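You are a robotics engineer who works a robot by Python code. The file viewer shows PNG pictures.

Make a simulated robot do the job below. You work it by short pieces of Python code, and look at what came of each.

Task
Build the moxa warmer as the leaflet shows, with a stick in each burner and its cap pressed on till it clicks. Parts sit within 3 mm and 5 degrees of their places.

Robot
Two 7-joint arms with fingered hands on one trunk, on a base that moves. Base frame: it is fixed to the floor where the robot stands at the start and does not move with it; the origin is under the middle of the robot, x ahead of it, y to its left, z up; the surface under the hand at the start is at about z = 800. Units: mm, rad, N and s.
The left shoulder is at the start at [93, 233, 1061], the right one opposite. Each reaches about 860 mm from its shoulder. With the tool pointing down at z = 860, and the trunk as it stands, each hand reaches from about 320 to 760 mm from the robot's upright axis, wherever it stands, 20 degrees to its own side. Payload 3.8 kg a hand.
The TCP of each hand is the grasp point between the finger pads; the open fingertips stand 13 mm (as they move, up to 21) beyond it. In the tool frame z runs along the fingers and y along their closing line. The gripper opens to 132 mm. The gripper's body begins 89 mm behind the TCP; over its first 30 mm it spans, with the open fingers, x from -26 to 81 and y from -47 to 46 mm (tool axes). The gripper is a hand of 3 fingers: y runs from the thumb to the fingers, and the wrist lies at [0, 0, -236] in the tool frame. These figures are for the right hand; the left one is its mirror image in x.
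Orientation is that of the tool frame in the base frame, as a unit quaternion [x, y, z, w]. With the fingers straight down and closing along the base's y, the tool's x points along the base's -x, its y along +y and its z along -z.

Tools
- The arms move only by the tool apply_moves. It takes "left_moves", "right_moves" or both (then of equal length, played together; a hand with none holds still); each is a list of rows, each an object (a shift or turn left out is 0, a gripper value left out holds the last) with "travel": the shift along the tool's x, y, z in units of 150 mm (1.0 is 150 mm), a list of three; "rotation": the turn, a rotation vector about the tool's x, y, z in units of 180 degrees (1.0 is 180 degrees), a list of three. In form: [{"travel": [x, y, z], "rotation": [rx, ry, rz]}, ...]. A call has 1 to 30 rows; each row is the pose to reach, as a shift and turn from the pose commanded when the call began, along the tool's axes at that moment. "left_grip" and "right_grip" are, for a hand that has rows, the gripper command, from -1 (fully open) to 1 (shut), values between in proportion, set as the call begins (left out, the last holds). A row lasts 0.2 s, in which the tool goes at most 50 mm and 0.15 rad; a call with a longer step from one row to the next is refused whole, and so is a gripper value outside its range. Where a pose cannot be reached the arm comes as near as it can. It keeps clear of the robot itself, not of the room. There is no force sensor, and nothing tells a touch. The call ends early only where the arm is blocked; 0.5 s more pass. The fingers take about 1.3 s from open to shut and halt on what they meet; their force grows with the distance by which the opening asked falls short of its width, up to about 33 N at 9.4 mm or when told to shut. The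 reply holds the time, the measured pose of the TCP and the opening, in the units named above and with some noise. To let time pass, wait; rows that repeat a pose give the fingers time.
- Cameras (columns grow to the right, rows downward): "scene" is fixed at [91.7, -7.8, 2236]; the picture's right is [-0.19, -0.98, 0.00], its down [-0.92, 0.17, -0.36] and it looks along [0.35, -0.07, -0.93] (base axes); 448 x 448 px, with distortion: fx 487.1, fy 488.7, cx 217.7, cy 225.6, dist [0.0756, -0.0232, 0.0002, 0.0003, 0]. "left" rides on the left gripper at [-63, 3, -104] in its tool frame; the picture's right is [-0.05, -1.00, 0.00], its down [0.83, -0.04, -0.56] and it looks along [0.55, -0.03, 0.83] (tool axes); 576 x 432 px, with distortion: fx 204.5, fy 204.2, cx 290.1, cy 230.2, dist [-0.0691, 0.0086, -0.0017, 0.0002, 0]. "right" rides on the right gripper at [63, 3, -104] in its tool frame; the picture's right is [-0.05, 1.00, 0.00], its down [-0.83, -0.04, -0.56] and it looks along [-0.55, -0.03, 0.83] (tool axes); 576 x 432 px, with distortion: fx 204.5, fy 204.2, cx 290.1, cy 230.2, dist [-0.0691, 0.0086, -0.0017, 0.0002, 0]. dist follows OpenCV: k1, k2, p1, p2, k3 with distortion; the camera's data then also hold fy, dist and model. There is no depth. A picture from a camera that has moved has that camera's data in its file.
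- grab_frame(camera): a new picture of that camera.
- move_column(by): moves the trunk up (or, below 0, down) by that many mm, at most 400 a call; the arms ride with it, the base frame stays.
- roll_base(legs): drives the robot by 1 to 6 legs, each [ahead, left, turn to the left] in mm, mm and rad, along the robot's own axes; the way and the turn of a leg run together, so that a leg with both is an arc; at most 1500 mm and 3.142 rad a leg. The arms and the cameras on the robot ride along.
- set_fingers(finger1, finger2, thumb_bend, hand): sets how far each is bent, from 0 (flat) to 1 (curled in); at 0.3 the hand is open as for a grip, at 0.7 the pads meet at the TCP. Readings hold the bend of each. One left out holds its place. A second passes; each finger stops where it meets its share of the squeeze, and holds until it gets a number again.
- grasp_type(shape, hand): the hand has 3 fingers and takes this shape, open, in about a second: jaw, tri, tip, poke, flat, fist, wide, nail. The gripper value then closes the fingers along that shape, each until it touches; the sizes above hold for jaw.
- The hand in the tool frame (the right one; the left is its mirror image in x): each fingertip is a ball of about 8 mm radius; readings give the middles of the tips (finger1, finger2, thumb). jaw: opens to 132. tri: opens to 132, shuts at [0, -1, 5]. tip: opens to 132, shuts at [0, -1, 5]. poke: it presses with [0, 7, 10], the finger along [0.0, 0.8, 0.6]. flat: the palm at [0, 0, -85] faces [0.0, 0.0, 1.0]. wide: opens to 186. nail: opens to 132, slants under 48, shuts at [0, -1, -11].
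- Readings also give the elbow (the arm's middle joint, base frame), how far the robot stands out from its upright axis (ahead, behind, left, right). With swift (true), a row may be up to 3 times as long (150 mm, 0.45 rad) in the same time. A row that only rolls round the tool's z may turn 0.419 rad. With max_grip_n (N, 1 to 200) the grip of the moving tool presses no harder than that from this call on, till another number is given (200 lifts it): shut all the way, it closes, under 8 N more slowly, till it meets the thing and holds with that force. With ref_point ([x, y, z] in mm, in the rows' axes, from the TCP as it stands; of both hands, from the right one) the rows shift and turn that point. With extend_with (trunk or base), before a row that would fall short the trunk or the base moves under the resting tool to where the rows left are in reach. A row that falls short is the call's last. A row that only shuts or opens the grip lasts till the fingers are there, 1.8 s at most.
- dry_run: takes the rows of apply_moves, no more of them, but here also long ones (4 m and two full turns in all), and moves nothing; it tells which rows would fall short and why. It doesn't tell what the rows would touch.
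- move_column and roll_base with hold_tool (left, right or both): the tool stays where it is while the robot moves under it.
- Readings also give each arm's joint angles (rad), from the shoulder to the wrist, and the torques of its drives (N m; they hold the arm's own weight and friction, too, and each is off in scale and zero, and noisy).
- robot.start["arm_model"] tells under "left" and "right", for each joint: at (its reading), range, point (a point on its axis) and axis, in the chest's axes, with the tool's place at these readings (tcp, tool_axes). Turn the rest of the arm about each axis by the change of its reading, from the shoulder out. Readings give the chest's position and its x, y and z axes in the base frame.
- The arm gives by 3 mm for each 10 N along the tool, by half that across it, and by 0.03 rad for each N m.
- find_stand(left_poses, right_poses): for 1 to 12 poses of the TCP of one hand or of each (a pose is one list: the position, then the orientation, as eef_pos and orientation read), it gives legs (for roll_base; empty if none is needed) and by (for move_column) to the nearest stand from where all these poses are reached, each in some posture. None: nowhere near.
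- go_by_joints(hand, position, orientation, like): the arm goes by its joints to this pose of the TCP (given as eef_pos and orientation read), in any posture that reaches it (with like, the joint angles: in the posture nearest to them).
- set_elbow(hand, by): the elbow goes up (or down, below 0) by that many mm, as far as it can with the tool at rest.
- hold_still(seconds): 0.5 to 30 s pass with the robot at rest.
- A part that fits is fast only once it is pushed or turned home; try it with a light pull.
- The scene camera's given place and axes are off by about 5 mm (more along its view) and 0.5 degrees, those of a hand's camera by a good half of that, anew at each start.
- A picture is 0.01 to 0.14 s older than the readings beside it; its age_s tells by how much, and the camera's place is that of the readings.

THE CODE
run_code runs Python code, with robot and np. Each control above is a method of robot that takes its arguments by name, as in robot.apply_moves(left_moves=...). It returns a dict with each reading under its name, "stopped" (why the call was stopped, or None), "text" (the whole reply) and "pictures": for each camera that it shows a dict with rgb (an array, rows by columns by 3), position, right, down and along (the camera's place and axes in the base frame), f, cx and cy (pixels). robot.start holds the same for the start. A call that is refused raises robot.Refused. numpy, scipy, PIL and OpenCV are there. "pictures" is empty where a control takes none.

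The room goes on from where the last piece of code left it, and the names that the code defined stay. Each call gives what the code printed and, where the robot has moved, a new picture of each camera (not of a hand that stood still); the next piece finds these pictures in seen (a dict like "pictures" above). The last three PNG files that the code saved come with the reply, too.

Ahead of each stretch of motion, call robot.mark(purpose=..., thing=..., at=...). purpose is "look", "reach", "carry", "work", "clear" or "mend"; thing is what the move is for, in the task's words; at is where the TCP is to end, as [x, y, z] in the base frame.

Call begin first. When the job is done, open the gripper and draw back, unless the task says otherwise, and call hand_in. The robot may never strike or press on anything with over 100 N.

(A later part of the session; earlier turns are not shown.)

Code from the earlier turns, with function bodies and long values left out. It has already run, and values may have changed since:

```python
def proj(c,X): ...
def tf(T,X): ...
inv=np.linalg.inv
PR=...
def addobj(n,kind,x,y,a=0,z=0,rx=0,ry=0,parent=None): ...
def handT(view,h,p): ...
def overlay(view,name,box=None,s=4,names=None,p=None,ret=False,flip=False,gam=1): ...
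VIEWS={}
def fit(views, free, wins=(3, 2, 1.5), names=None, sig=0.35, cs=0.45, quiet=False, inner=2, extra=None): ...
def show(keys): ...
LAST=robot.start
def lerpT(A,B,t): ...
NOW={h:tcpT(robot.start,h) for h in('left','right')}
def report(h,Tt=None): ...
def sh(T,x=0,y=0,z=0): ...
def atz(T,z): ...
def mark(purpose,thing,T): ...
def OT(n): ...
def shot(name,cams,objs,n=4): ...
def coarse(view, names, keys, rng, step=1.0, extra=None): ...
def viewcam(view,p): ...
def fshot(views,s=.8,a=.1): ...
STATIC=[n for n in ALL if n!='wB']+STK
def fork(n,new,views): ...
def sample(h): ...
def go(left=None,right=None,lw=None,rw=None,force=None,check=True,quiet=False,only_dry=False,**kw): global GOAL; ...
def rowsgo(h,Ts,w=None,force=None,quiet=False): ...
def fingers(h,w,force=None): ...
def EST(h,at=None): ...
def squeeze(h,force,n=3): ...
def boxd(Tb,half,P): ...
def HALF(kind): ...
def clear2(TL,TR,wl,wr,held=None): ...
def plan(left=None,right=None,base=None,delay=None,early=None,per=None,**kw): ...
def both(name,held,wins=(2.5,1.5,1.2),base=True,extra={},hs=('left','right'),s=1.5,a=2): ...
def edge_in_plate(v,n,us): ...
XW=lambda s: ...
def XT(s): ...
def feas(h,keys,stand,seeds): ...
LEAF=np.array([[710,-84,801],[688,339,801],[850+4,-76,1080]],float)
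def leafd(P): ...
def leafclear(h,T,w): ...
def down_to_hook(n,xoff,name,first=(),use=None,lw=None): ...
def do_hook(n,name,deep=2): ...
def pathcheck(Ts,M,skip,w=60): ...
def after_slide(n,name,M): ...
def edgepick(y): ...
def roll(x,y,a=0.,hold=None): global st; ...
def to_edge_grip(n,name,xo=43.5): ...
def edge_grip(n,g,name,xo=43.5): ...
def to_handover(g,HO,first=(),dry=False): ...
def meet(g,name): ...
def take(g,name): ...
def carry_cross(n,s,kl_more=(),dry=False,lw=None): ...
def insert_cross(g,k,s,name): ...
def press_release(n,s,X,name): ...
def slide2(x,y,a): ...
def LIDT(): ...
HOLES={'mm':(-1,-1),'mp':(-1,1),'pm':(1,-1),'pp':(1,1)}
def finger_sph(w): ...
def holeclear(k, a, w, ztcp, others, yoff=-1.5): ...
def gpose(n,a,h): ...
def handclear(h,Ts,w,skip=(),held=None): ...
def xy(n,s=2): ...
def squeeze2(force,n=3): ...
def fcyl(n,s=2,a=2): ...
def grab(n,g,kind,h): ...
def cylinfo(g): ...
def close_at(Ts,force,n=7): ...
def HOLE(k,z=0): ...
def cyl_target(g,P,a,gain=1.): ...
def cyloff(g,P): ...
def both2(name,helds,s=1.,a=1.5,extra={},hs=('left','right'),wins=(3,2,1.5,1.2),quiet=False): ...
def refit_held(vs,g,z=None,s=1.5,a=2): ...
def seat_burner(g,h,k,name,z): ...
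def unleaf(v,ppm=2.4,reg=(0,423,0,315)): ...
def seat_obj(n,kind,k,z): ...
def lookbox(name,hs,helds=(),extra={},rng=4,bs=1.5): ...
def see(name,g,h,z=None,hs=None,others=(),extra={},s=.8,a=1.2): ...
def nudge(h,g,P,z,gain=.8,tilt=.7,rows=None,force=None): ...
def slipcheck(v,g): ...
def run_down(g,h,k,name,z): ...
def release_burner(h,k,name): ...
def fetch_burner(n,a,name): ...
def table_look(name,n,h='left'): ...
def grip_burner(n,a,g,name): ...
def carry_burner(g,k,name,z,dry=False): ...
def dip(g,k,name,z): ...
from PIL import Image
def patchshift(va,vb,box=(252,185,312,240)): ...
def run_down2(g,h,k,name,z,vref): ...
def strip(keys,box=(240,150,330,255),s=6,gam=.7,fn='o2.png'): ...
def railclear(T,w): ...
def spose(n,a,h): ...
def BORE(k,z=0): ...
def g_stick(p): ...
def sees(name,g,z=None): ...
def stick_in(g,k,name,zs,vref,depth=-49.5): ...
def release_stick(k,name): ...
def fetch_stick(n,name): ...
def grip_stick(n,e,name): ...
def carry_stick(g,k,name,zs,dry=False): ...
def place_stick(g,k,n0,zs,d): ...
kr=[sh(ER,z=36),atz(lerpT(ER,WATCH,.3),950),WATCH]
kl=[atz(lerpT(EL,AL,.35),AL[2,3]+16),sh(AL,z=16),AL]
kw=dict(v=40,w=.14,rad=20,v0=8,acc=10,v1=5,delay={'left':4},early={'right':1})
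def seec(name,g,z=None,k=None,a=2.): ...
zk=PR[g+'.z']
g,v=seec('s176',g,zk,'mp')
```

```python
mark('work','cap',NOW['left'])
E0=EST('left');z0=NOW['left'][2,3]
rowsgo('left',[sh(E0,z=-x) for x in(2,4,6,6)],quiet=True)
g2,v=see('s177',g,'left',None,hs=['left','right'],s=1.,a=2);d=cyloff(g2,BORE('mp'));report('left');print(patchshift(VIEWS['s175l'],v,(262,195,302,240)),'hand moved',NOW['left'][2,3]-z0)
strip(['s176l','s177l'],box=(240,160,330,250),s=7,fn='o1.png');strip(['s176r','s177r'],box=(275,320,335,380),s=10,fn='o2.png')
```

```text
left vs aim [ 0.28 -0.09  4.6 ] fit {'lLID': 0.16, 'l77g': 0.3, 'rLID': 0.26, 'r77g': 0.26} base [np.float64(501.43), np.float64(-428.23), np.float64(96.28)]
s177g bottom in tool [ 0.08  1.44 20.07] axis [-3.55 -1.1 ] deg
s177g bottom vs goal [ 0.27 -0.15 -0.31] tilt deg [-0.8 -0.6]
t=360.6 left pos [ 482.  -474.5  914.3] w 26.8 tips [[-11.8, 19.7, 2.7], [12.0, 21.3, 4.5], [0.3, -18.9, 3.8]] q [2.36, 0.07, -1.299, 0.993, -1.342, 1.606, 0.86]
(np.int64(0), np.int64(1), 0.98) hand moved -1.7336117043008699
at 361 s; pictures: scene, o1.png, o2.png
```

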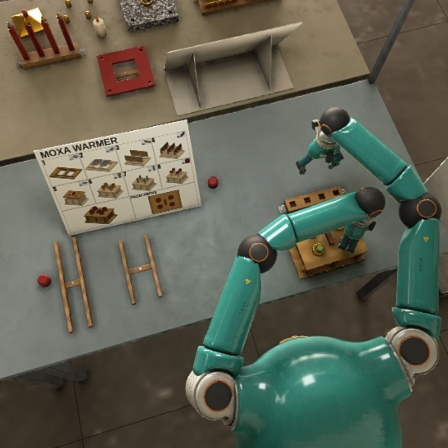

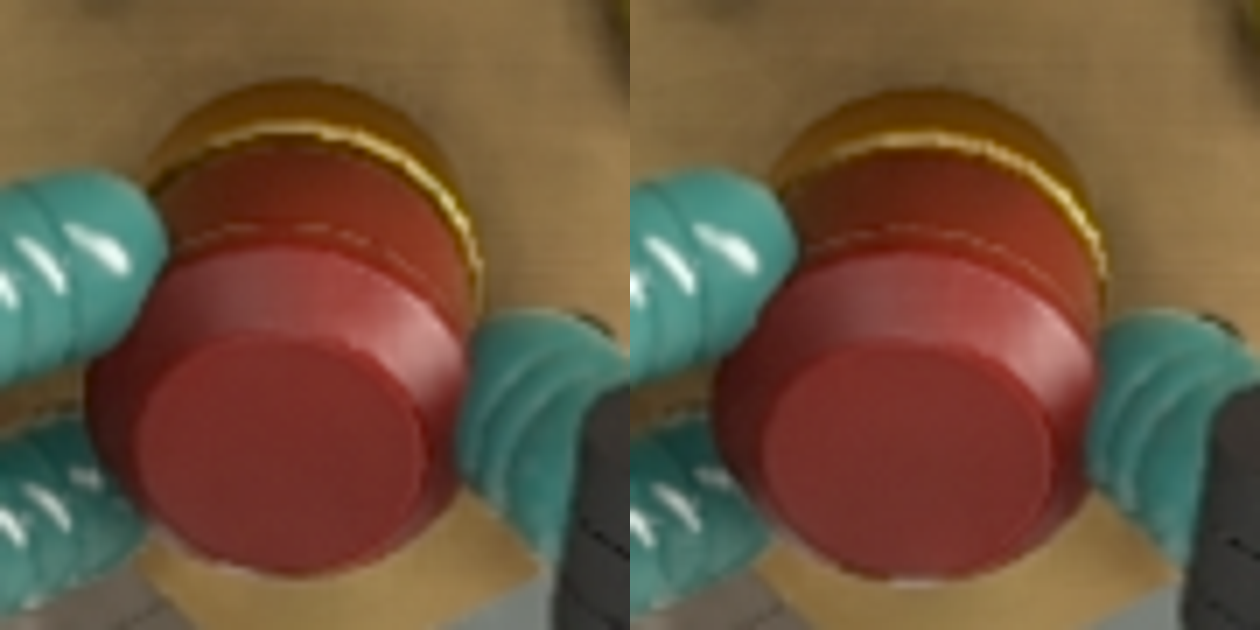

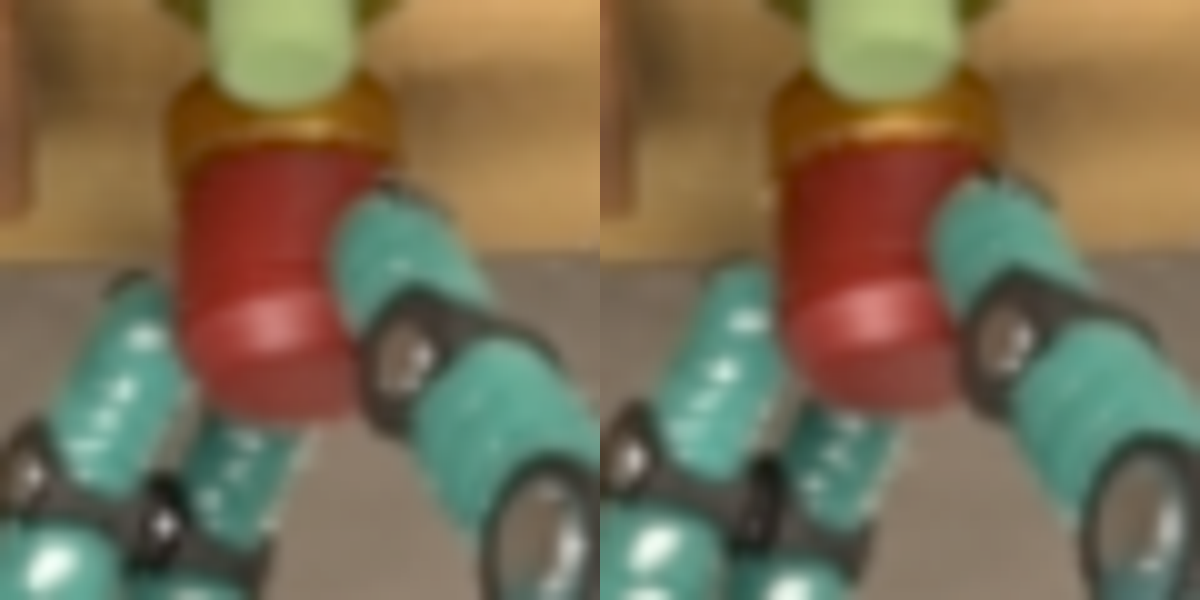

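```python
E1=EST('left');dz=NOW['left'][2,3]-E1[2,3]
mark('work','cap',sh(NOW['left'],z=5))
rowsgo('left',[sh(E1,z=x) for x in(dz,dz+3.5,dz+6)],quiet=True)
def pullcheck(name,g,k):
    zb0=PR['B'+k+'.z'];g3=fork(g,name+'g',[])
    vs=shot(name,['left','right'],STATIC+[g3],n=4);import io,contextlib
    for v in vs:
        c=v['cam'];ks=[name+c+'.%d'%i for i in range(6)];use=['LID','rack']+['B'+q for q in HOLES if q!=k]
        with contextlib.redirect_stdout(io.StringIO()): coarse(v,use,ks[:3],3.5,.7)
        fit([v],{q:(0,1.5 if q[-1] in'012' else .15) for q in ks},wins=(2.5,1.5),names=use,quiet=True);NOW[c]=handT(v,c,PR)
    fit(vs,fcyl(g3,1,1.5),wins=(2.5,1.5),names=[g3],quiet=True)
    for v in vs:
        PR['B'+k+'.z']=zb0+3;coarse(v,['B'+k],['B'+k+'.z'],5,.25);print(v['cam'],'burner lifted',round(PR['B'+k+'.z']-zb0,1))
    PR['B'+k+'.z']=zb0
    print('cap over the seated collar',round(OT(g3)[2,3]-BORE(k)[2],1),'vs aim',(NOW['left'][:3,3]-EST('left')[:3,3]).round(1));return g3
g3=pullcheck('s178',g2,'mp')
strip(['s177l','s178l'],box=(240,160,330,250),s=7,fn='o1.png');strip(['s177r','s178r'],box=(275,320,335,380),s=10,fn='o2.png')
```

```text
coarse {'Bmp.z': np.float64(2.8)} score 11.3 median 9.7
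left burner lifted 5.8
coarse {'Bmp.z': np.float64(2.0)} score 15.9 median 13.2
right burner lifted 5.0
cap over the seated collar 4.2 vs aim [ 0.1  0.3 -0.6]
at 362 s; pictures: scene, left, o1.png, o2.png
```

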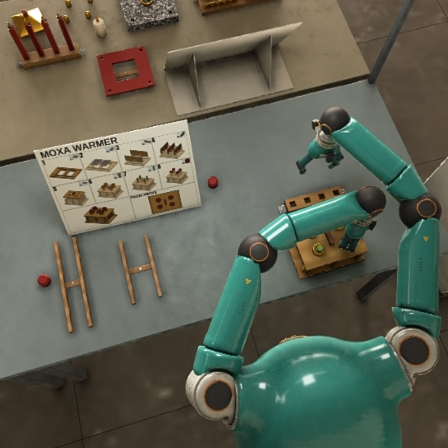

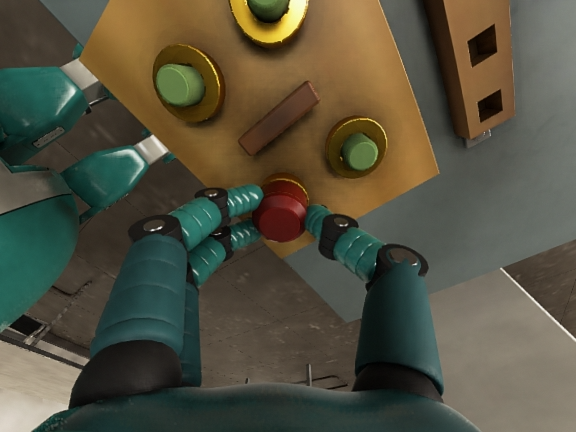

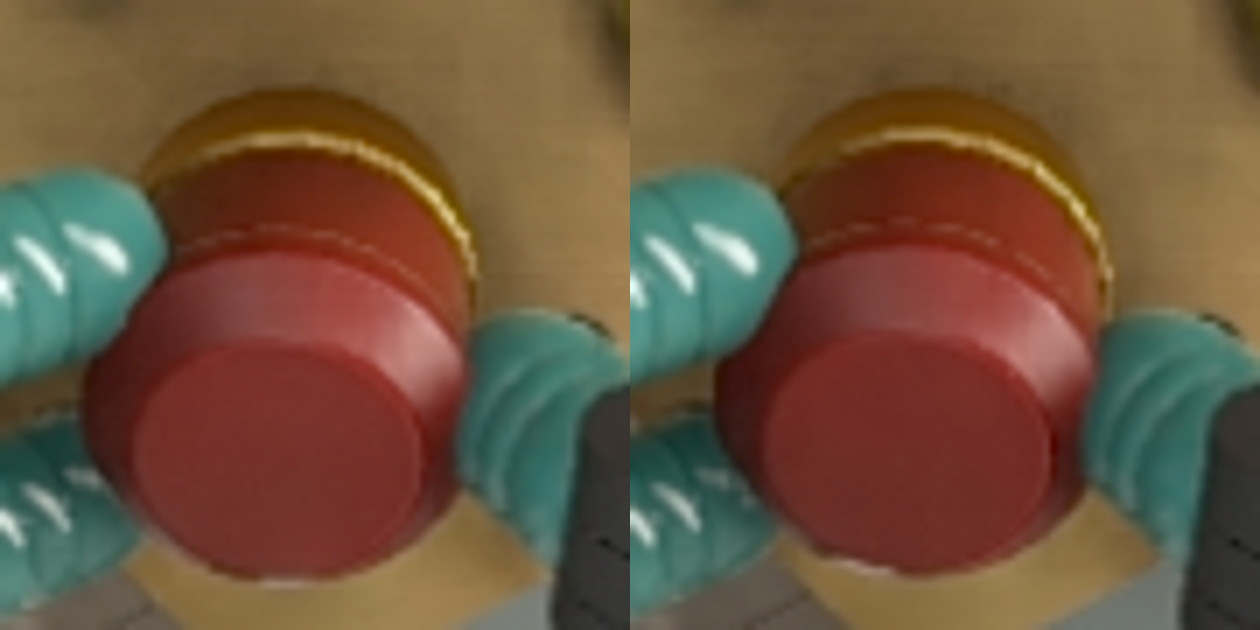

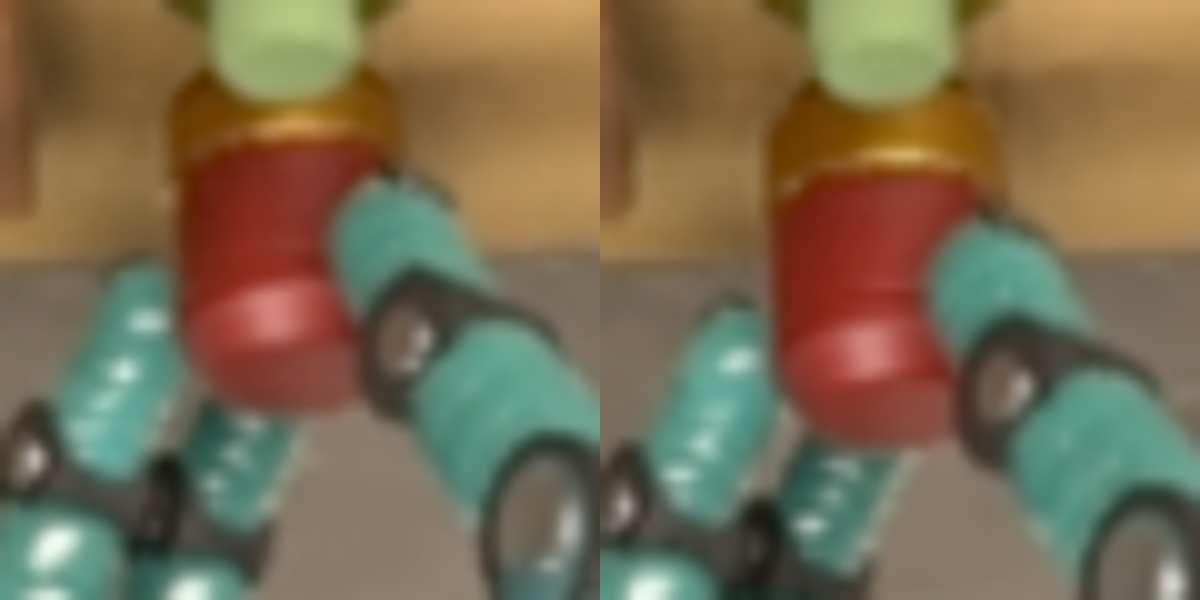

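```python
def setback(k,name,lift):
    E=EST('left');rowsgo('left',[sh(E,z=-(lift+.5)*f) for f in(.55,1)],quiet=True)
    mark('clear','cap',sh(NOW['left'],z=40));fingers('left',42)
    n='C'+k;addobj(n,'cap',0,0,z=PR['uh'],parent='B'+k);STATIC.append(n)
    if 'S'+k in STATIC: STATIC.remove('S'+k)
    ex={n+'.x':(0,1),n+'.y':(0,1),n+'.z':(None,1.5),'B'+k+'.x':(None,.6),'B'+k+'.y':(None,.6),'B'+k+'.z':(None,1.5)}
    vs=lookbox(name,['left','right'],extra=ex,bs=.6);sample('left');return vs
vs=setback('mp','s179',4.8)
overlay(vs[0],'o1.png',box=(220,140,350,255),s=6,gam=.7);overlay(vs[1],'o2.png',box=(270,310,340,390),s=9,gam=.8)
```

```text
t=363.5 left pos [ 481.1 -474.2  916.4] w 42.9 tips [[-12.4, 28.2, 5.2], [11.5, 29.8, 5.2], [0.0, -29.7, 3.8]] q [2.361, 0.066, -1.297, 0.981, -1.335, 1.614, 0.853]
left vs aim [-0.09  0.16 -0.85] vs reading [-1.44  1.48 -1.78]
right vs aim [-0.73  0.4   0.01] vs reading [-1.03  0.7  -0.79]
base.x=501.28(0.09) base.y=-428.23(0.15) base.a=96.29(0.05) Cmp.x=-0.11(0.20) Cmp.y=0.09(0.23) Cmp.z=56.86(0.53) Bmp.x=-41.84(0.16) Bmp.y=28.79(0.20) Bmp.z=-44.43(0.49)
{'lrack': 0.17, 'lLID': 0.17, 'lBmm': 0.25, 'lBmp': 0.3, 'lBpm': 0.17, 'lBpp': 0.22, 'lSpp': 0.41, 'lSmm': 0.33, 'lCmp': 0.37, 'rbase': 0.23, 'rrack': 0.2, 'rLID': 0.24, 'rBmm': 0.22, 'rBpm': 0.2, 'rBpp': 0.21, 'rSmm': 0.28, 'rSpm': 0.49, 'rCmp': 0.3}
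o1.png box (220, 140, 350, 255) s 6
o2.png box (270, 310, 340, 390) s 9
at 364 s; pictures: scene, left, o1.png, o2.png
```

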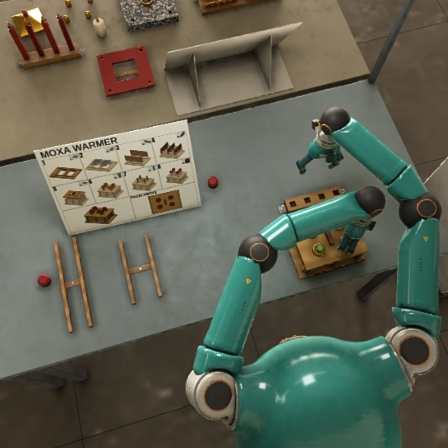

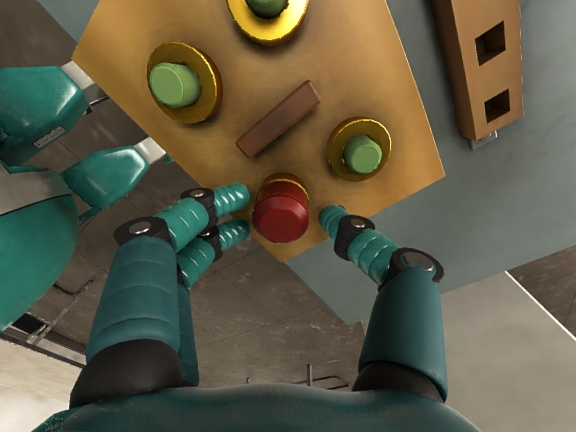

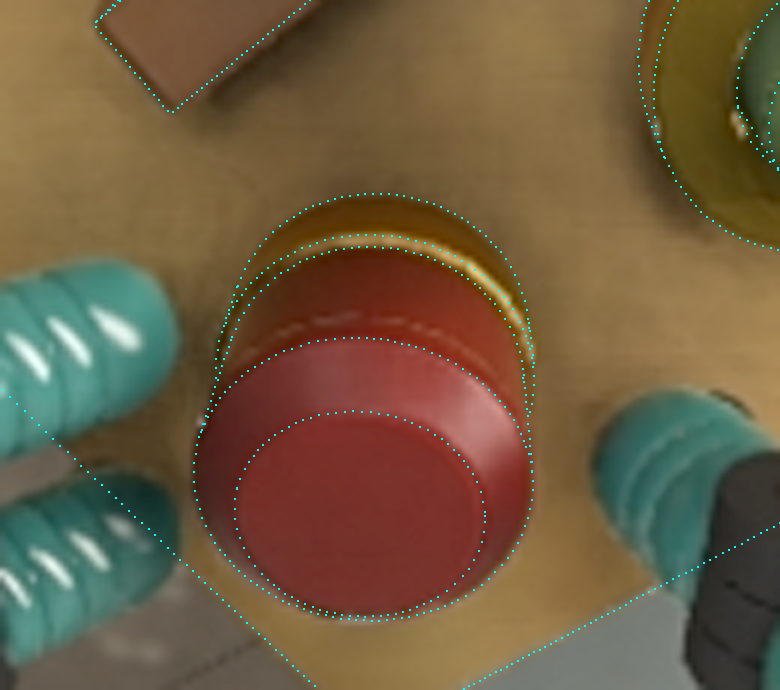

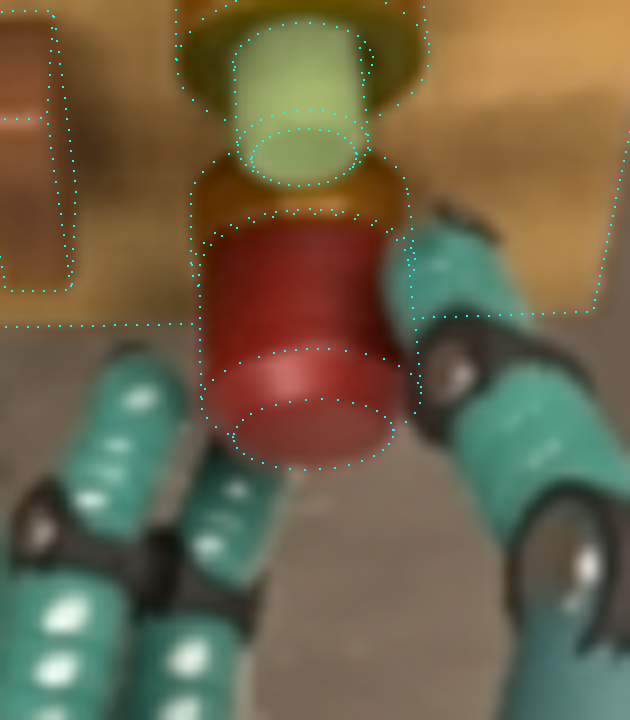

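```python
oth={k:[(17.9,12.3),(8.9,27)] for k in HOLES};oth['mp']=[(17.9,12.3),(16.7,38.5)]
print({a:int(holeclear('mm',a,42,32,oth,-1.5)) for a in range(-60,61,10)})
HC=19.5
def fetch_cap(n,a,name,zmid=950):
    G=gpose(n,a,HC);EL=EST('left')
    kl=[sh(EL,z=36),atz(lerpT(EL,G,.25),zmid),sh(G,z=70),sh(G,z=14)]
    kw=dict(v=46,w=.14,rad=26,v1=6)
    Ts=plan(kl,None,{'left':EL},**kw);handclear('left',Ts['left'][1:],52)
    mark('reach','cap',G);go(left=kl,lw=50,**kw)
    v=shot(name,['left'],STATIC,n=4)[0];ks=[name+'left.%d'%i for i in range(6)]
    for q in ks: PR[q]=0.
    use=[x for x in('r1','r2','rack','k1','k3') if x in STATIC]
    coarse(v,use,ks[:3],3.5,.7);fit([v],fshot([v]),wins=(3,2,1.5),names=use,quiet=True)
    coarse(v,[n],[n+'.x',n+'.y'],4,.4)
    fit([v],{**fshot([v],1.5,.15),**xy(n,2)},wins=(2.5,1.5,1.2),names=use,quiet=True);show(xy(n))
    NOW['left']=handT(v,'left',PR);print('vs aim',NOW['left'][:3,3]-EST('left')[:3,3],'vs reading',NOW['left'][:3,3]-LAST['left_eef_pos']);sample('left')
    print(n,'bottom in tool',tf(inv(NOW['left']),OT(n)[:3,3]));return v
v=fetch_cap('k3',62,'s180');overlay(v,'o1.png',box=(180,110,400,320),s=4,gam=.8)
```

```text
{-60: 1, -50: 6, -40: 12, -30: 8, -20: 4, -10: 3, 0: 4, 10: 5, 20: 6, 30: 4, 40: 3, 50: 3, 60: 0}
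left clearance {'k3': 9, 'Spp': 27, 'Spm': 27, 'Cmp': 19}
rows 24
t=368.7 left pos [557.1 411.1 834.6] w 50.4 tips [[-12.4, 32.9, 5.5], [12.1, 33.3, 5.4], [0.5, -33.7, 3.6]] q [1.616, 1.606, -1.281, 0.848, -1.316, 1.485, -0.862] | err mm [ 1.93 -1.25  0.1 ] deg [ 0.02 -0.26 -0.25]
coarse {'s180left.0': np.float64(0.7), 's180left.1': np.float64(0.7), 's180left.2': np.float64(0.0)} score 14.7 median 8.2
coarse {'k3.x': np.float64(-0.0), 'k3.y': np.float64(-0.0)} score 17.5 median 7.5
k3.x=553.72(0.28) k3.y=412.97(0.13)
vs aim [ 0.84 -1.09  0.96] vs reading [-1.09  0.16  0.86]
k3 bottom in tool [-0.26  2.86 34.46]
o1.png box (180, 110, 400, 320) s 4
at 369 s; pictures: scene, left, o1.png
```

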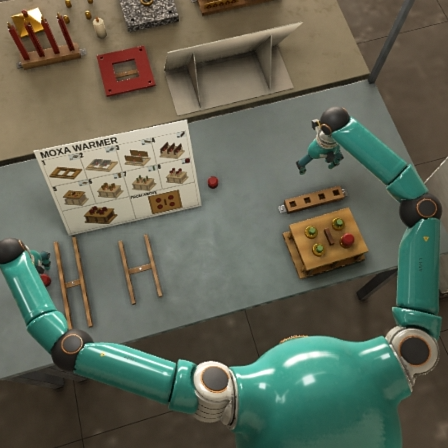

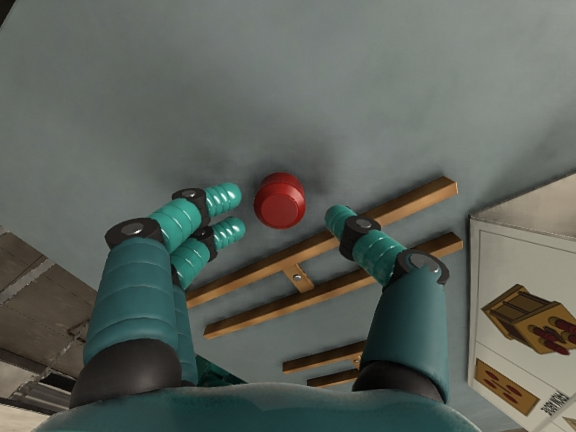

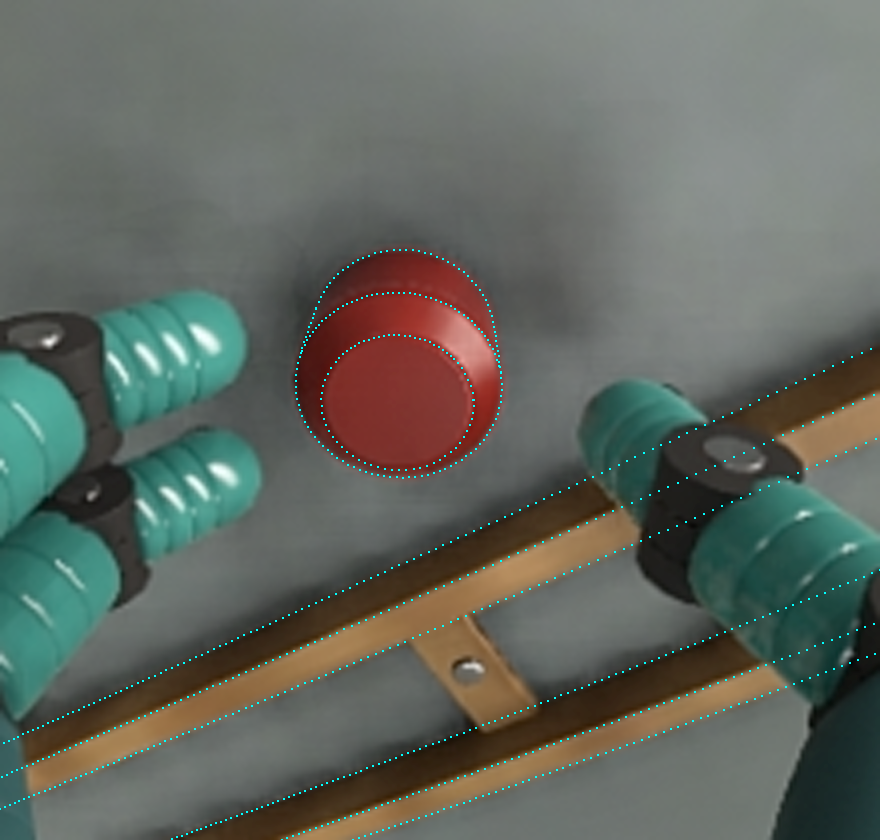

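```python
def grip_cap(n,G,name):
    EL=EST('left');rowsgo('left',[lerpT(EL,G,f) for f in(.45,.8,1)],quiet=True)
    v=table_look(name,n);e=tf(inv(NOW['left']),OT(n)[:3,3]);e0=tf(inv(G),OT(n)[:3,3]);print('bottom in tool',e,'wanted',e0);zt=NOW['left'].copy()
    if abs(e[0]-e0[0])>1.8 or abs(e[1]-e0[1])>2.2 or abs(e[2]-e0[2])>2:
        d=(G[:3,3]-NOW['left'][:3,3])*.7;close_at({'left':sh(EST('left'),*d)},30,n=5);NOW['left']=sh(zt,*d)
    else: squeeze('left',30,3)
    g='g'+n;grab(n,g,'cap','left');zk=PR[g+'.z'];v=shot(name+'b',['left'],[g],n=4)[0]
    fit([v],{**fcyl(g,2,1.5),g+'.z':(zk,.3)},wins=(3,2,1.5),names=[g],quiet=True);cylinfo(g)
    overlay(v,'o1.png',box=(230,150,340,260),s=6,gam=.7,names=[g]);return g,zk
g,zk=grip_cap('k3',gpose('k3',62,HC),'s181')
```

```text
vs aim [-0.25  0.4   0.79]
bottom in tool [ 0.41  1.03 20.28] wanted [ 0.   1.5 19.5]
t=371.7 left pos [555.3 412.6 821.5] w 28.0 tips [[-12.3, 21.0, 5.4], [11.9, 21.9, 5.4], [-0.3, -20.2, 3.7]] q [1.581, 1.602, -1.283, 0.85, -1.3, 1.452, -0.867]
gk3 bottom in tool [ 0.87  1.5  20.3 ] axis [-1.   -1.24] deg
o1.png box (230, 150, 340, 260) s 6
at 372 s; pictures: scene, left, o1.png
```

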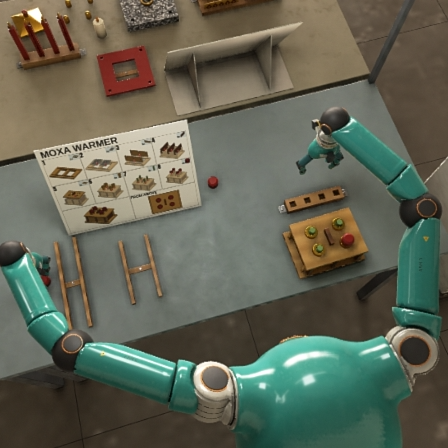

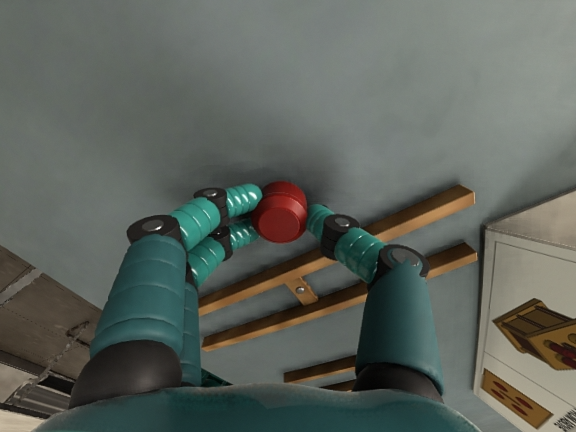

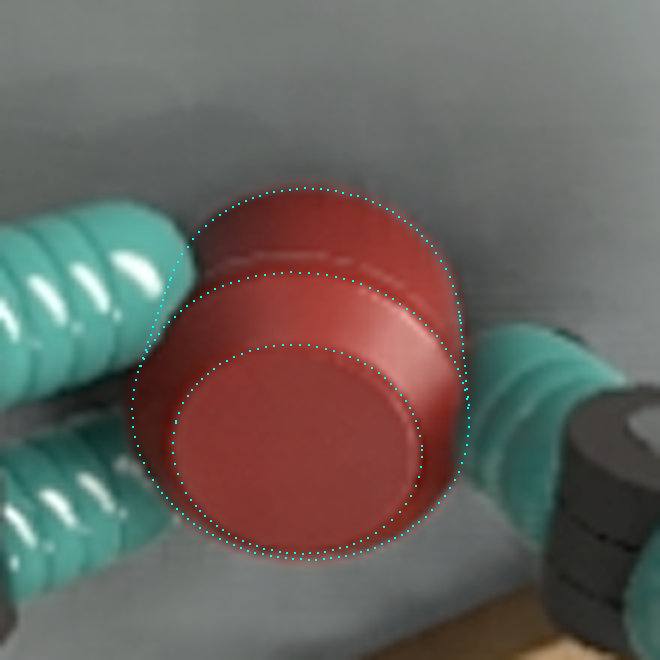

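```python
print({a:int(holeclear('pp',a,42,32,oth,-1.5)) for a in range(-40,71,10)})
def carry_cap(g,k,a,name,zk,mids=None,dry=False):
    EL=EST('left');AL=cyl_target(g,BORE(k,20),a);zc=AL[2,3]+18
    kl=(mids or [sh(EL,z=60),atz(lerpT(EL,AL,.4),zc-10)])+[sh(AL,z=18),AL]
    kw=dict(v=44,w=.13,rad=22,v0=6,acc=9,v1=5)
    Ts=plan(kl,None,{'left':EL},**kw);handclear('left',Ts['left'][2:],28,held=g);clear2(Ts['left'][-4:],[NOW['right']]*4,28,70)
    if dry: return go(left=kl,only_dry=True,**kw)
    mark('carry','cap',cyl_target(g,BORE(k,0),a));go(left=kl,**kw)
    g,v=seec(name,g,zk,k);d=cyloff(g,BORE(k));return g,v,d
g,v,d=carry_cap(g,'pp',-18,'s182',zk)
overlay(v,'o1.png',box=(230,140,340,255),s=6,gam=.7);overlay(VIEWS['s182r'],'o2.png',box=(205,310,285,390),s=9,gam=.8)
```

```text
{-40: 10, -30: 13, -20: 13, -10: 9, 0: 5, 10: 3, 20: 3, 30: 4, 40: 6, 50: 9, 60: 12, 70: 12}
left clearance {'LID': 25, 'Bpp': 20, 'Spp': 9, 'Spm': 28}
hand-hand, hand-plate: [(110, 0), (104, 0), (104, 0), (105, 0)]
rows 24
t=377.0 left pos [ 468.6 -391.8  936.8] w 27.3 tips [[-11.8, 19.9, 5.2], [11.1, 21.1, 5.1], [-0.3, -20.2, 3.7]] q [2.302, 0.312, -1.218, 1.395, -1.375, 1.716, -0.281] | err mm [-0.71 -0.96  1.4 ] deg [-0.02 -0.1   0.05]
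left vs aim [-0.45  0.32  1.59] fit {'lLID': 0.18, 'l82g': 0.21, 'rLID': 0.25, 'r82g': 0.38} base [np.float64(501.21), np.float64(-428.38), np.float64(96.36)]
s182g bottom in tool [ 0.3   1.17 20.16] axis [-2.48 -1.91] deg
s182g bottom vs goal [ 0.08  0.08 21.71] tilt deg [-1.51  1.2 ]
o1.png box (230, 140, 340, 255) s 6
o2.png box (205, 310, 285, 390) s 9
at 377 s; pictures: scene, left, o1.png, o2.png
```

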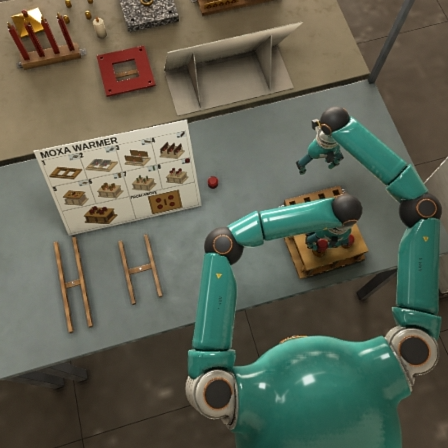

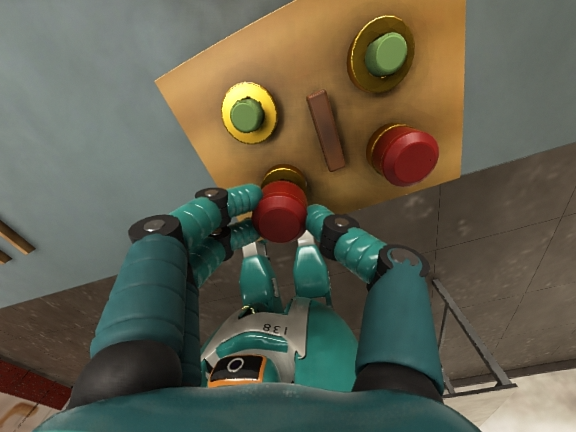

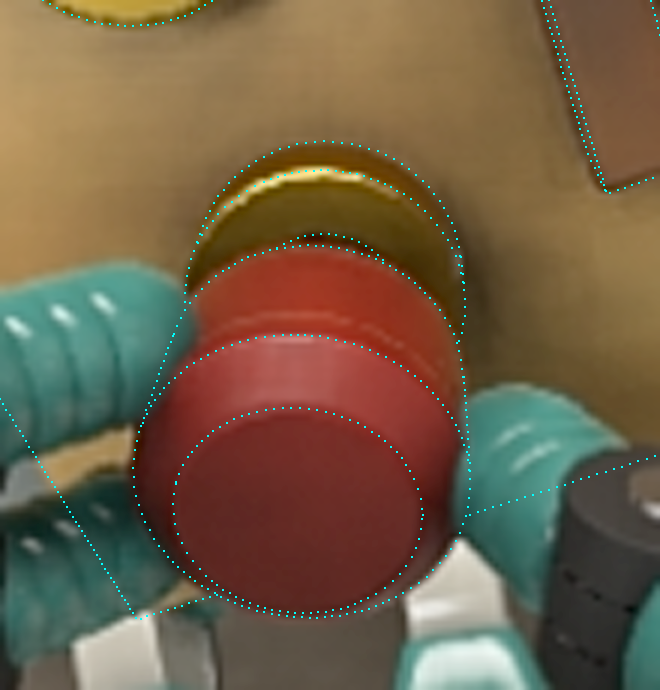

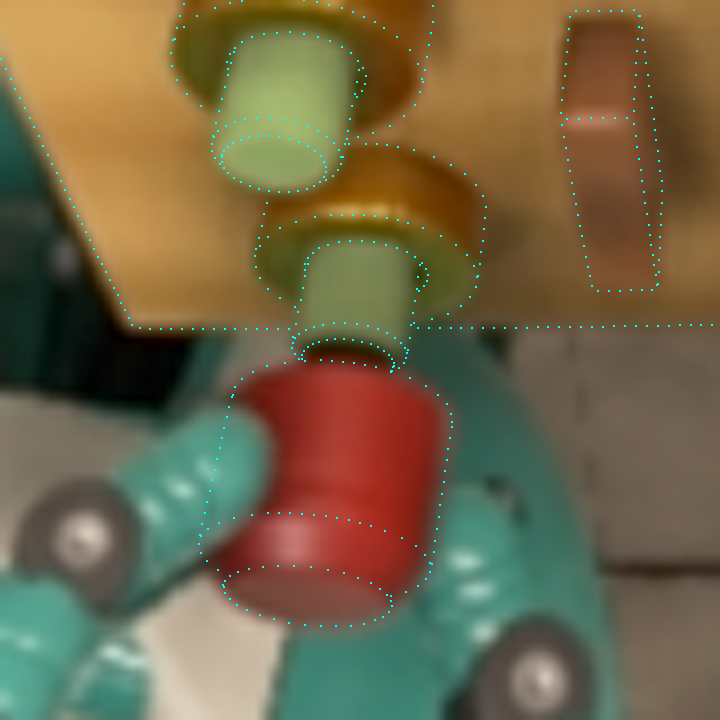

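```python
def put_cap(g,k,n0,zk,tilt=.3,push=6.5):
    nudge('left',g,BORE(k),None,gain=.6,tilt=tilt,rows=[17,13,9,5])
    g,v=seec('s%d'%n0,g,zk,k);d=cyloff(g,BORE(k))
    if d[2]>7.5 or np.hypot(*d[:2])>2.2: return g,False
    mark('work','cap',sh(NOW['left'],z=-d[2]))
    nudge('left',g,BORE(k),None,gain=.6,tilt=0,rows=[2,-.5,-3.5,-push,-push])
    g2,v=see('s%d'%(n0+1),g,'left',None,hs=['left','right'],s=1.,a=2);d=cyloff(g2,BORE(k))
    E1=EST('left');dz=NOW['left'][2,3]-E1[2,3]
    if d[2]>1.2 or dz<3: return g2,False
    mark('work','cap',sh(NOW['left'],z=5))
    rowsgo('left',[sh(E1,z=x) for x in(dz,dz+3.2,dz+5.5)],quiet=True)
    g3=pullcheck('s%d'%(n0+2),g2,k);return g3,True
g,ok=put_cap(g,'pp',183,zk);print(ok)
if ok: strip(['s184l','s185l'],box=(240,160,330,250),s=6,fn='o1.png');strip(['s184r','s185r'],box=(215,320,275,380),s=10,fn='o2.png')
```

```text
left vs aim [ 1.64 -0.52 -0.91] fit {'lLID': 0.23, 'l83g': 0.29, 'rLID': 0.25, 'r83g': 0.22} base [np.float64(501.28), np.float64(-428.51), np.float64(96.35)]
s183g bottom in tool [ 0.63  1.4  20.19] axis [-1.89 -1.68] deg
s183g bottom vs goal [ 1.67 -0.29  3.54] tilt deg [-0.35  0.17]
left vs aim [-0.46  0.44  4.5 ] fit {'lLID': 0.23, 'l84g': 0.31, 'rLID': 0.25, 'r84g': 0.24} base [np.float64(501.31), np.float64(-428.46), np.float64(96.31)]
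s184g bottom in tool [ 0.8   1.65 19.06] axis [-1.44 -0.72] deg
s184g bottom vs goal [-0.25  0.56 -0.83] tilt deg [-0.39 -0.75]
coarse {'Bpp.z': np.float64(0.2)} score 9.6 median 8.1
left burner lifted 3.2
coarse {'Bpp.z': np.float64(2.0)} score 12.4 median 9.4
right burner lifted 5.0
cap over the seated collar 4.1 vs aim [-0.4  0.3 -0.1]
True
at 380 s; pictures: scene, left, o1.png, o2.png
```

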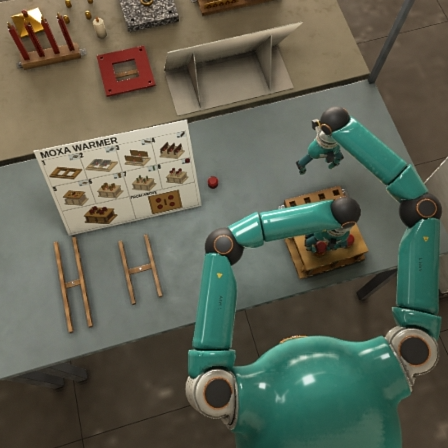

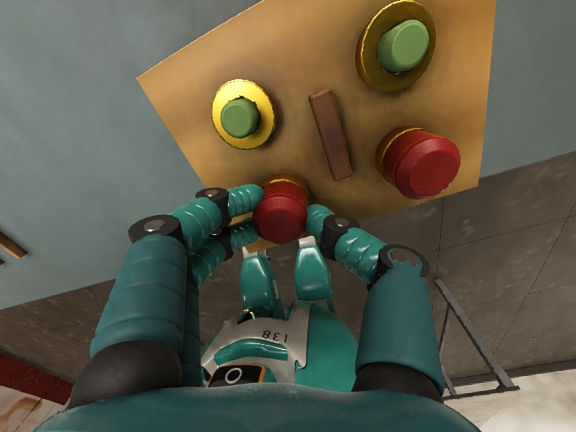

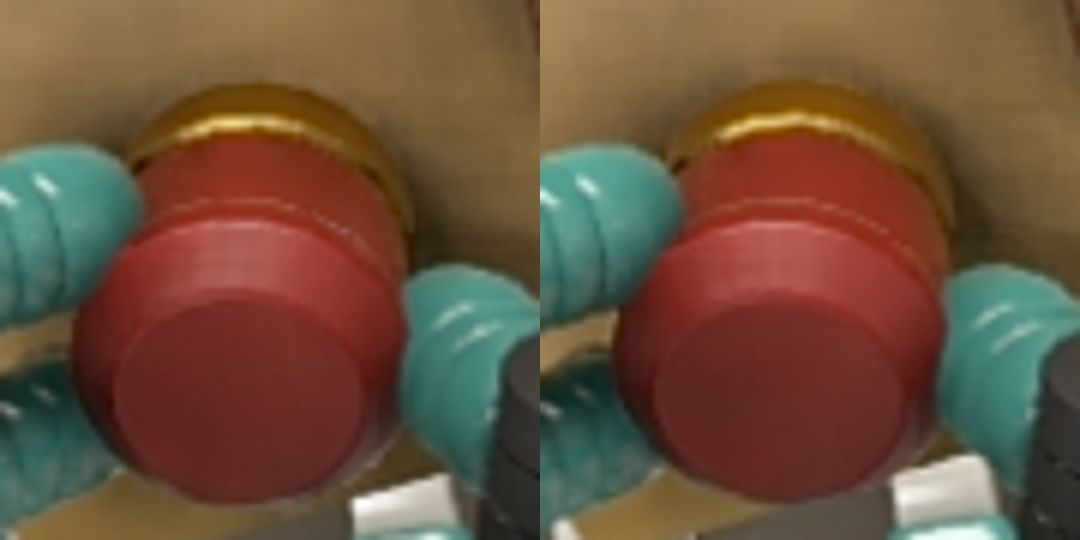

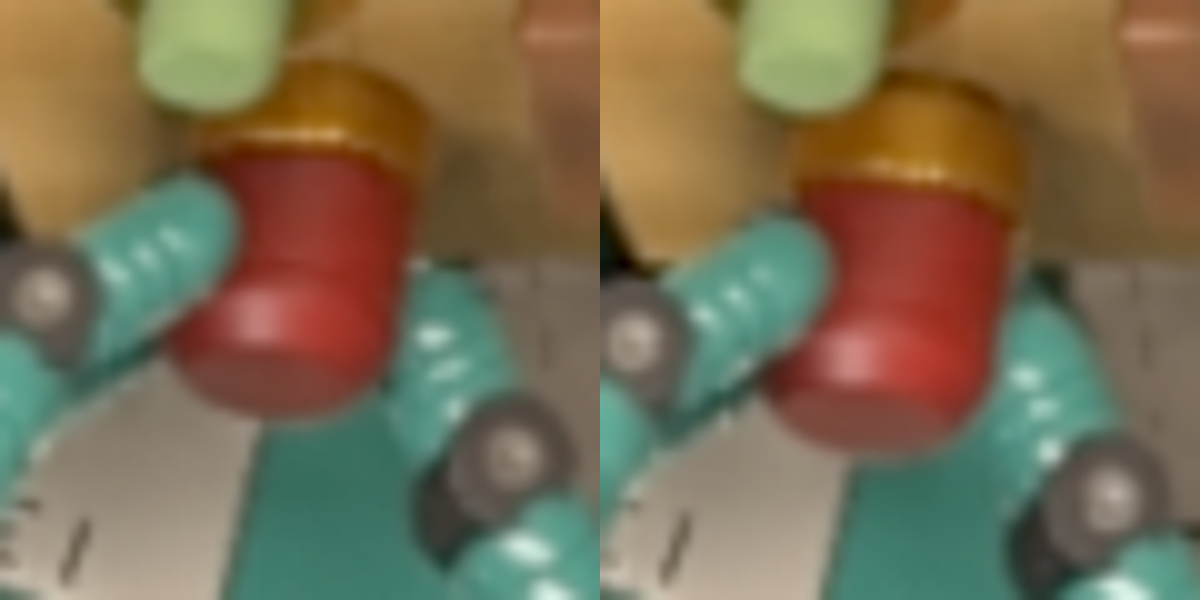

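```python
vs=setback('pp','s186',4.6)
overlay(vs[0],'o1.png',box=(220,140,350,255),s=5,gam=.7);overlay(vs[1],'o2.png',box=(205,290,335,390),s=7,gam=.8)
print(LEAF)
```

```text
t=382.3 left pos [ 468.8 -392.1  912.9] w 41.1 tips [[-11.3, 29.3, 6.1], [12.1, 28.4, 5.0], [-0.3, -29.8, 4.6]] q [2.267, 0.297, -1.243, 1.4, -1.396, 1.693, -0.279]
left vs aim [-1.27 -0.41 -0.7 ] vs reading [-0.67  0.63  0.1 ]
right vs aim [-0.68  0.15  0.24] vs reading [ 0.02 -0.65  0.14]
base.x=501.28(0.14) base.y=-428.54(0.18) base.a=96.34(0.06) Cpp.x=0.04(0.23) Cpp.y=0.03(0.23) Cpp.z=56.72(0.52) Bpp.x=42.77(0.19) Bpp.y=28.86(0.18) Bpp.z=-44.38(0.47)
{'lr2': 0.1, 'lLID': 0.23, 'lBmm': 0.21, 'lBmp': 0.25, 'lBpm': 0.25, 'lBpp': 0.27, 'lSmm': 0.29, 'lSpm': 0.43, 'lCmp': 0.36, 'lCpp': 0.4, 'rbase': 0.21, 'rrack': 0.2, 'rLID': 0.25, 'rBmm': 0.24, 'rBpm': 0.25, 'rSmm': 0.26, 'rSpm': 0.3, 'rCmp': 0.34, 'rCpp': 0.15}
o1.png box (220, 140, 350, 255) s 5
o2.png box (205, 290, 335, 390) s 7
[[ 710.  -84.  801.]
 [ 688.  339.  801.]
 [ 854.  -76. 1080.]]
at 382 s; pictures: scene, left, o1.png, o2.png
```

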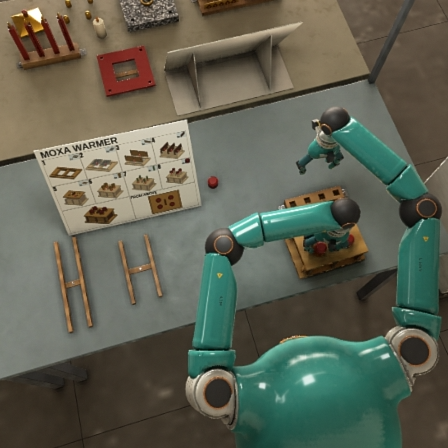

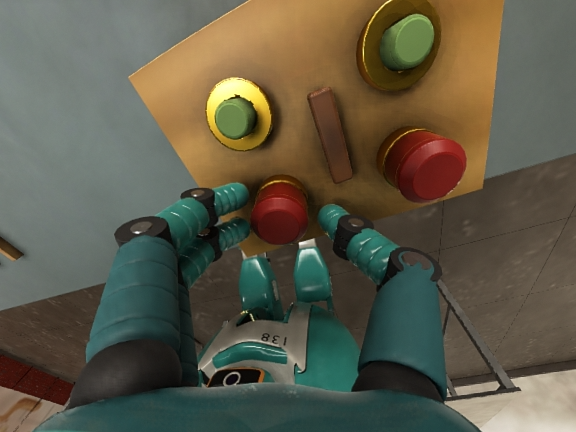

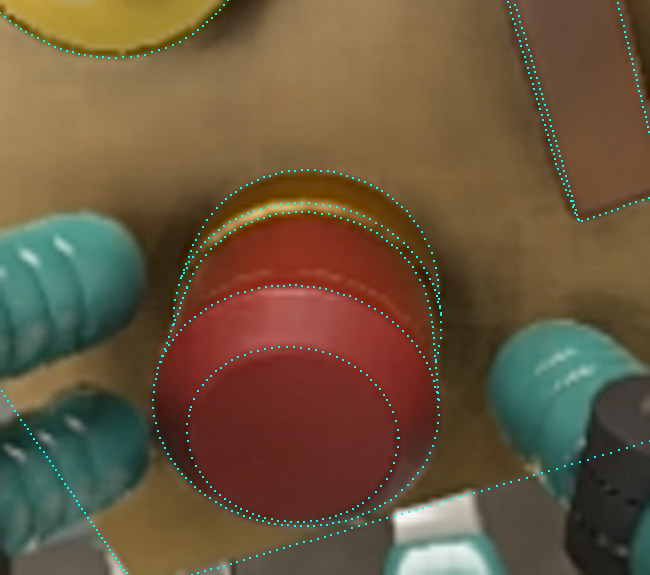

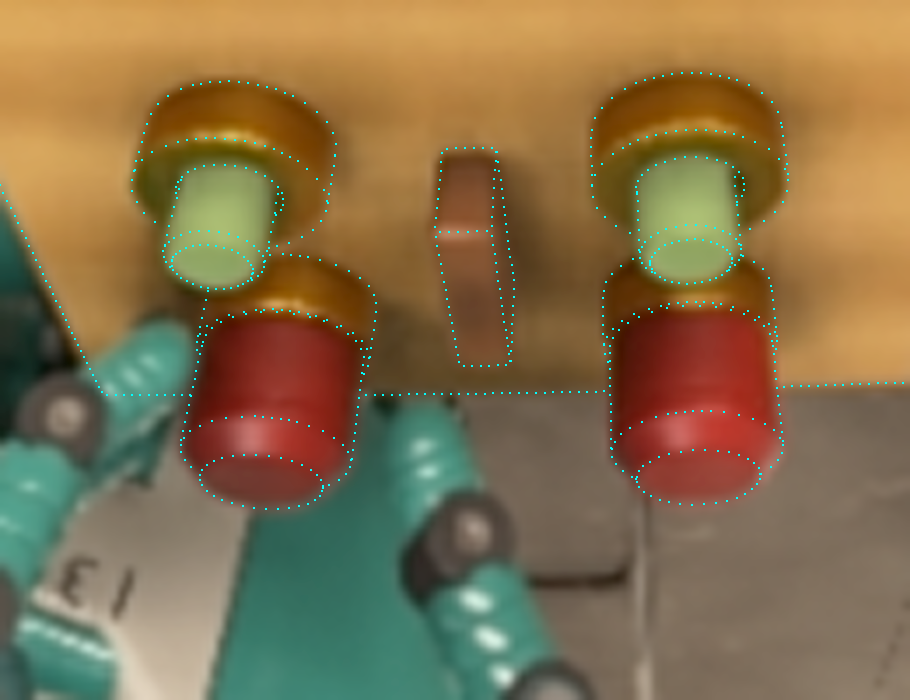

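```python
K4=np.array([959,-6,814.])
good=[]
for k,v_ in VIEWS.items():
    try: c=viewcam(v_,PR)
    except Exception: continue
    d=K4-c['position'];
    if d@c['along']<.35*np.linalg.norm(d): continue
    uv=proj(c,K4[None])[0];H,W_=c['rgb'].shape[:2]
    if not(8<uv[0]<W_-8 and 8<uv[1]<H-8): continue
    p=np.asarray(c['rgb'],float)[int(uv[1])-7:int(uv[1])+8,int(uv[0])-7:int(uv[0])+8];red=((p[...,0]>1.7*p[...,1])&(p[...,0]>50)).sum()
    if red>8: good.append((k,int(np.linalg.norm(d)),int(red),uv.round(0).tolist(),c['position'].round(0).tolist()))
for x in good: print(x)
```

```text
('s9r', 597, 175, [93.0, 384.0], [441.0, -276.0, 941.0])
('s10r', 593, 170, [85.0, 397.0], [441.0, -277.0, 919.0])
('s11r', 592, 179, [84.0, 394.0], [443.0, -276.0, 920.0])
('s12r', 592, 175, [84.0, 394.0], [443.0, -276.0, 920.0])
('s15r', 486, 201, [344.0, 398.0], [700.0, -400.0, 937.0])
('s16r', 485, 80, [349.0, 411.0], [698.0, -401.0, 921.0])
('s17r', 485, 81, [349.0, 410.0], [698.0, -401.0, 922.0])
('s20r', 680, 66, [317.0, 292.0], [436.0, -354.0, 1076.0])
('s23r', 649, 59, [318.0, 304.0], [437.0, -323.0, 1037.0])
('s45r', 550, 200, [68.0, 326.0], [544.0, -318.0, 997.0])
('s46r', 530, 216, [22.0, 375.0], [543.0, -318.0, 917.0])
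('s47r', 530, 215, [22.0, 375.0], [543.0, -318.0, 917.0])
('s60r', 672, 12, [314.0, 333.0], [371.0, -265.0, 1014.0])
('s70r', 667, 65, [316.0, 307.0], [422.0, -317.0, 1059.0])
('s71r', 632, 73, [323.0, 323.0], [424.0, -277.0, 1015.0])
('s72r', 632, 65, [323.0, 322.0], [424.0, -276.0, 1015.0])
('s73r', 632, 64, [323.0, 322.0], [424.0, -276.0, 1015.0])
('s74r', 742, 123, [476.0, 359.0], [456.0, -514.0, 1011.0])
('s75r', 736, 146, [481.0, 369.0], [452.0, -515.0, 979.0])
('s76r', 729, 156, [491.0, 383.0], [453.0, -514.0, 946.0])
('s77r', 729, 151, [492.0, 384.0], [452.0, -514.0, 942.0])
('s78r', 728, 147, [495.0, 384.0], [452.0, -514.0, 940.0])
('s93r', 657, 67, [320.0, 286.0], [458.0, -352.0, 1063.0])
('s94r', 622, 74, [327.0, 301.0], [457.0, -312.0, 1019.0])
('s94br', 622, 79, [327.0, 300.0], [457.0, -312.0, 1018.0])
('s94cr', 622, 72, [327.0, 300.0], [457.0, -312.0, 1018.0])
('s103r', 657, 73, [320.0, 290.0], [453.0, -342.0, 1065.0])
('s104r', 619, 67, [327.0, 306.0], [455.0, -299.0, 1022.0])
('s104br', 618, 74, [327.0, 306.0], [456.0, -300.0, 1021.0])
('s105r', 618, 72, [327.0, 306.0], [456.0, -300.0, 1021.0])
at 382 s; pictures: none, as the robot has not moved
```

```python
from PIL import ImageDraw
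def crops(keys,P,hw=(60,40),s=4,fn='o1.png',pts=()):
    ims=[]
    for k in keys:
        c=viewcam(VIEWS[k],PR);uv=proj(c,np.array(P,float)[None])[0];x0,y0=int(uv[0])-hw[0],int(uv[1])-hw[1]
        im=Image.fromarray((255*(np.clip(c['rgb'],0,255)/255)**.8).astype('uint8')).crop((x0,y0,x0+2*hw[0],y0+2*hw[1])).resize((2*hw[0]*s,2*hw[1]*s),Image.BICUBIC)
        dr=ImageDraw.Draw(im);dr.text((3,3),'%s %d,%d'%(k,x0,y0),fill='yellow')
        for Q in [P]+list(pts):
            u=(proj(c,np.array(Q,float)[None])[0]+.5-[x0,y0])*s;dr.ellipse([u[0]-2,u[1]-2,u[0]+2,u[1]+2],fill='cyan')
        ims.append(im)
    nc=3 if len(ims)>4 else 2;W=Image.new('RGB',(ims[0].size[0]*nc,ims[0].size[1]*int(np.ceil(len(ims)/nc))))
    for i,m in enumerate(ims): W.paste(m,(ims[0].size[0]*(i%nc),ims[0].size[1]*(i//nc)))
    W.save(fn)
crops(['s15r','s74r','s76r','s93r','s70r','s45r'],K4,pts=[OT('k1')[:3,3]+[0,0,13],LEAF[0],LEAF[2]])
```

```text
at 382 s; pictures: o1.png
```

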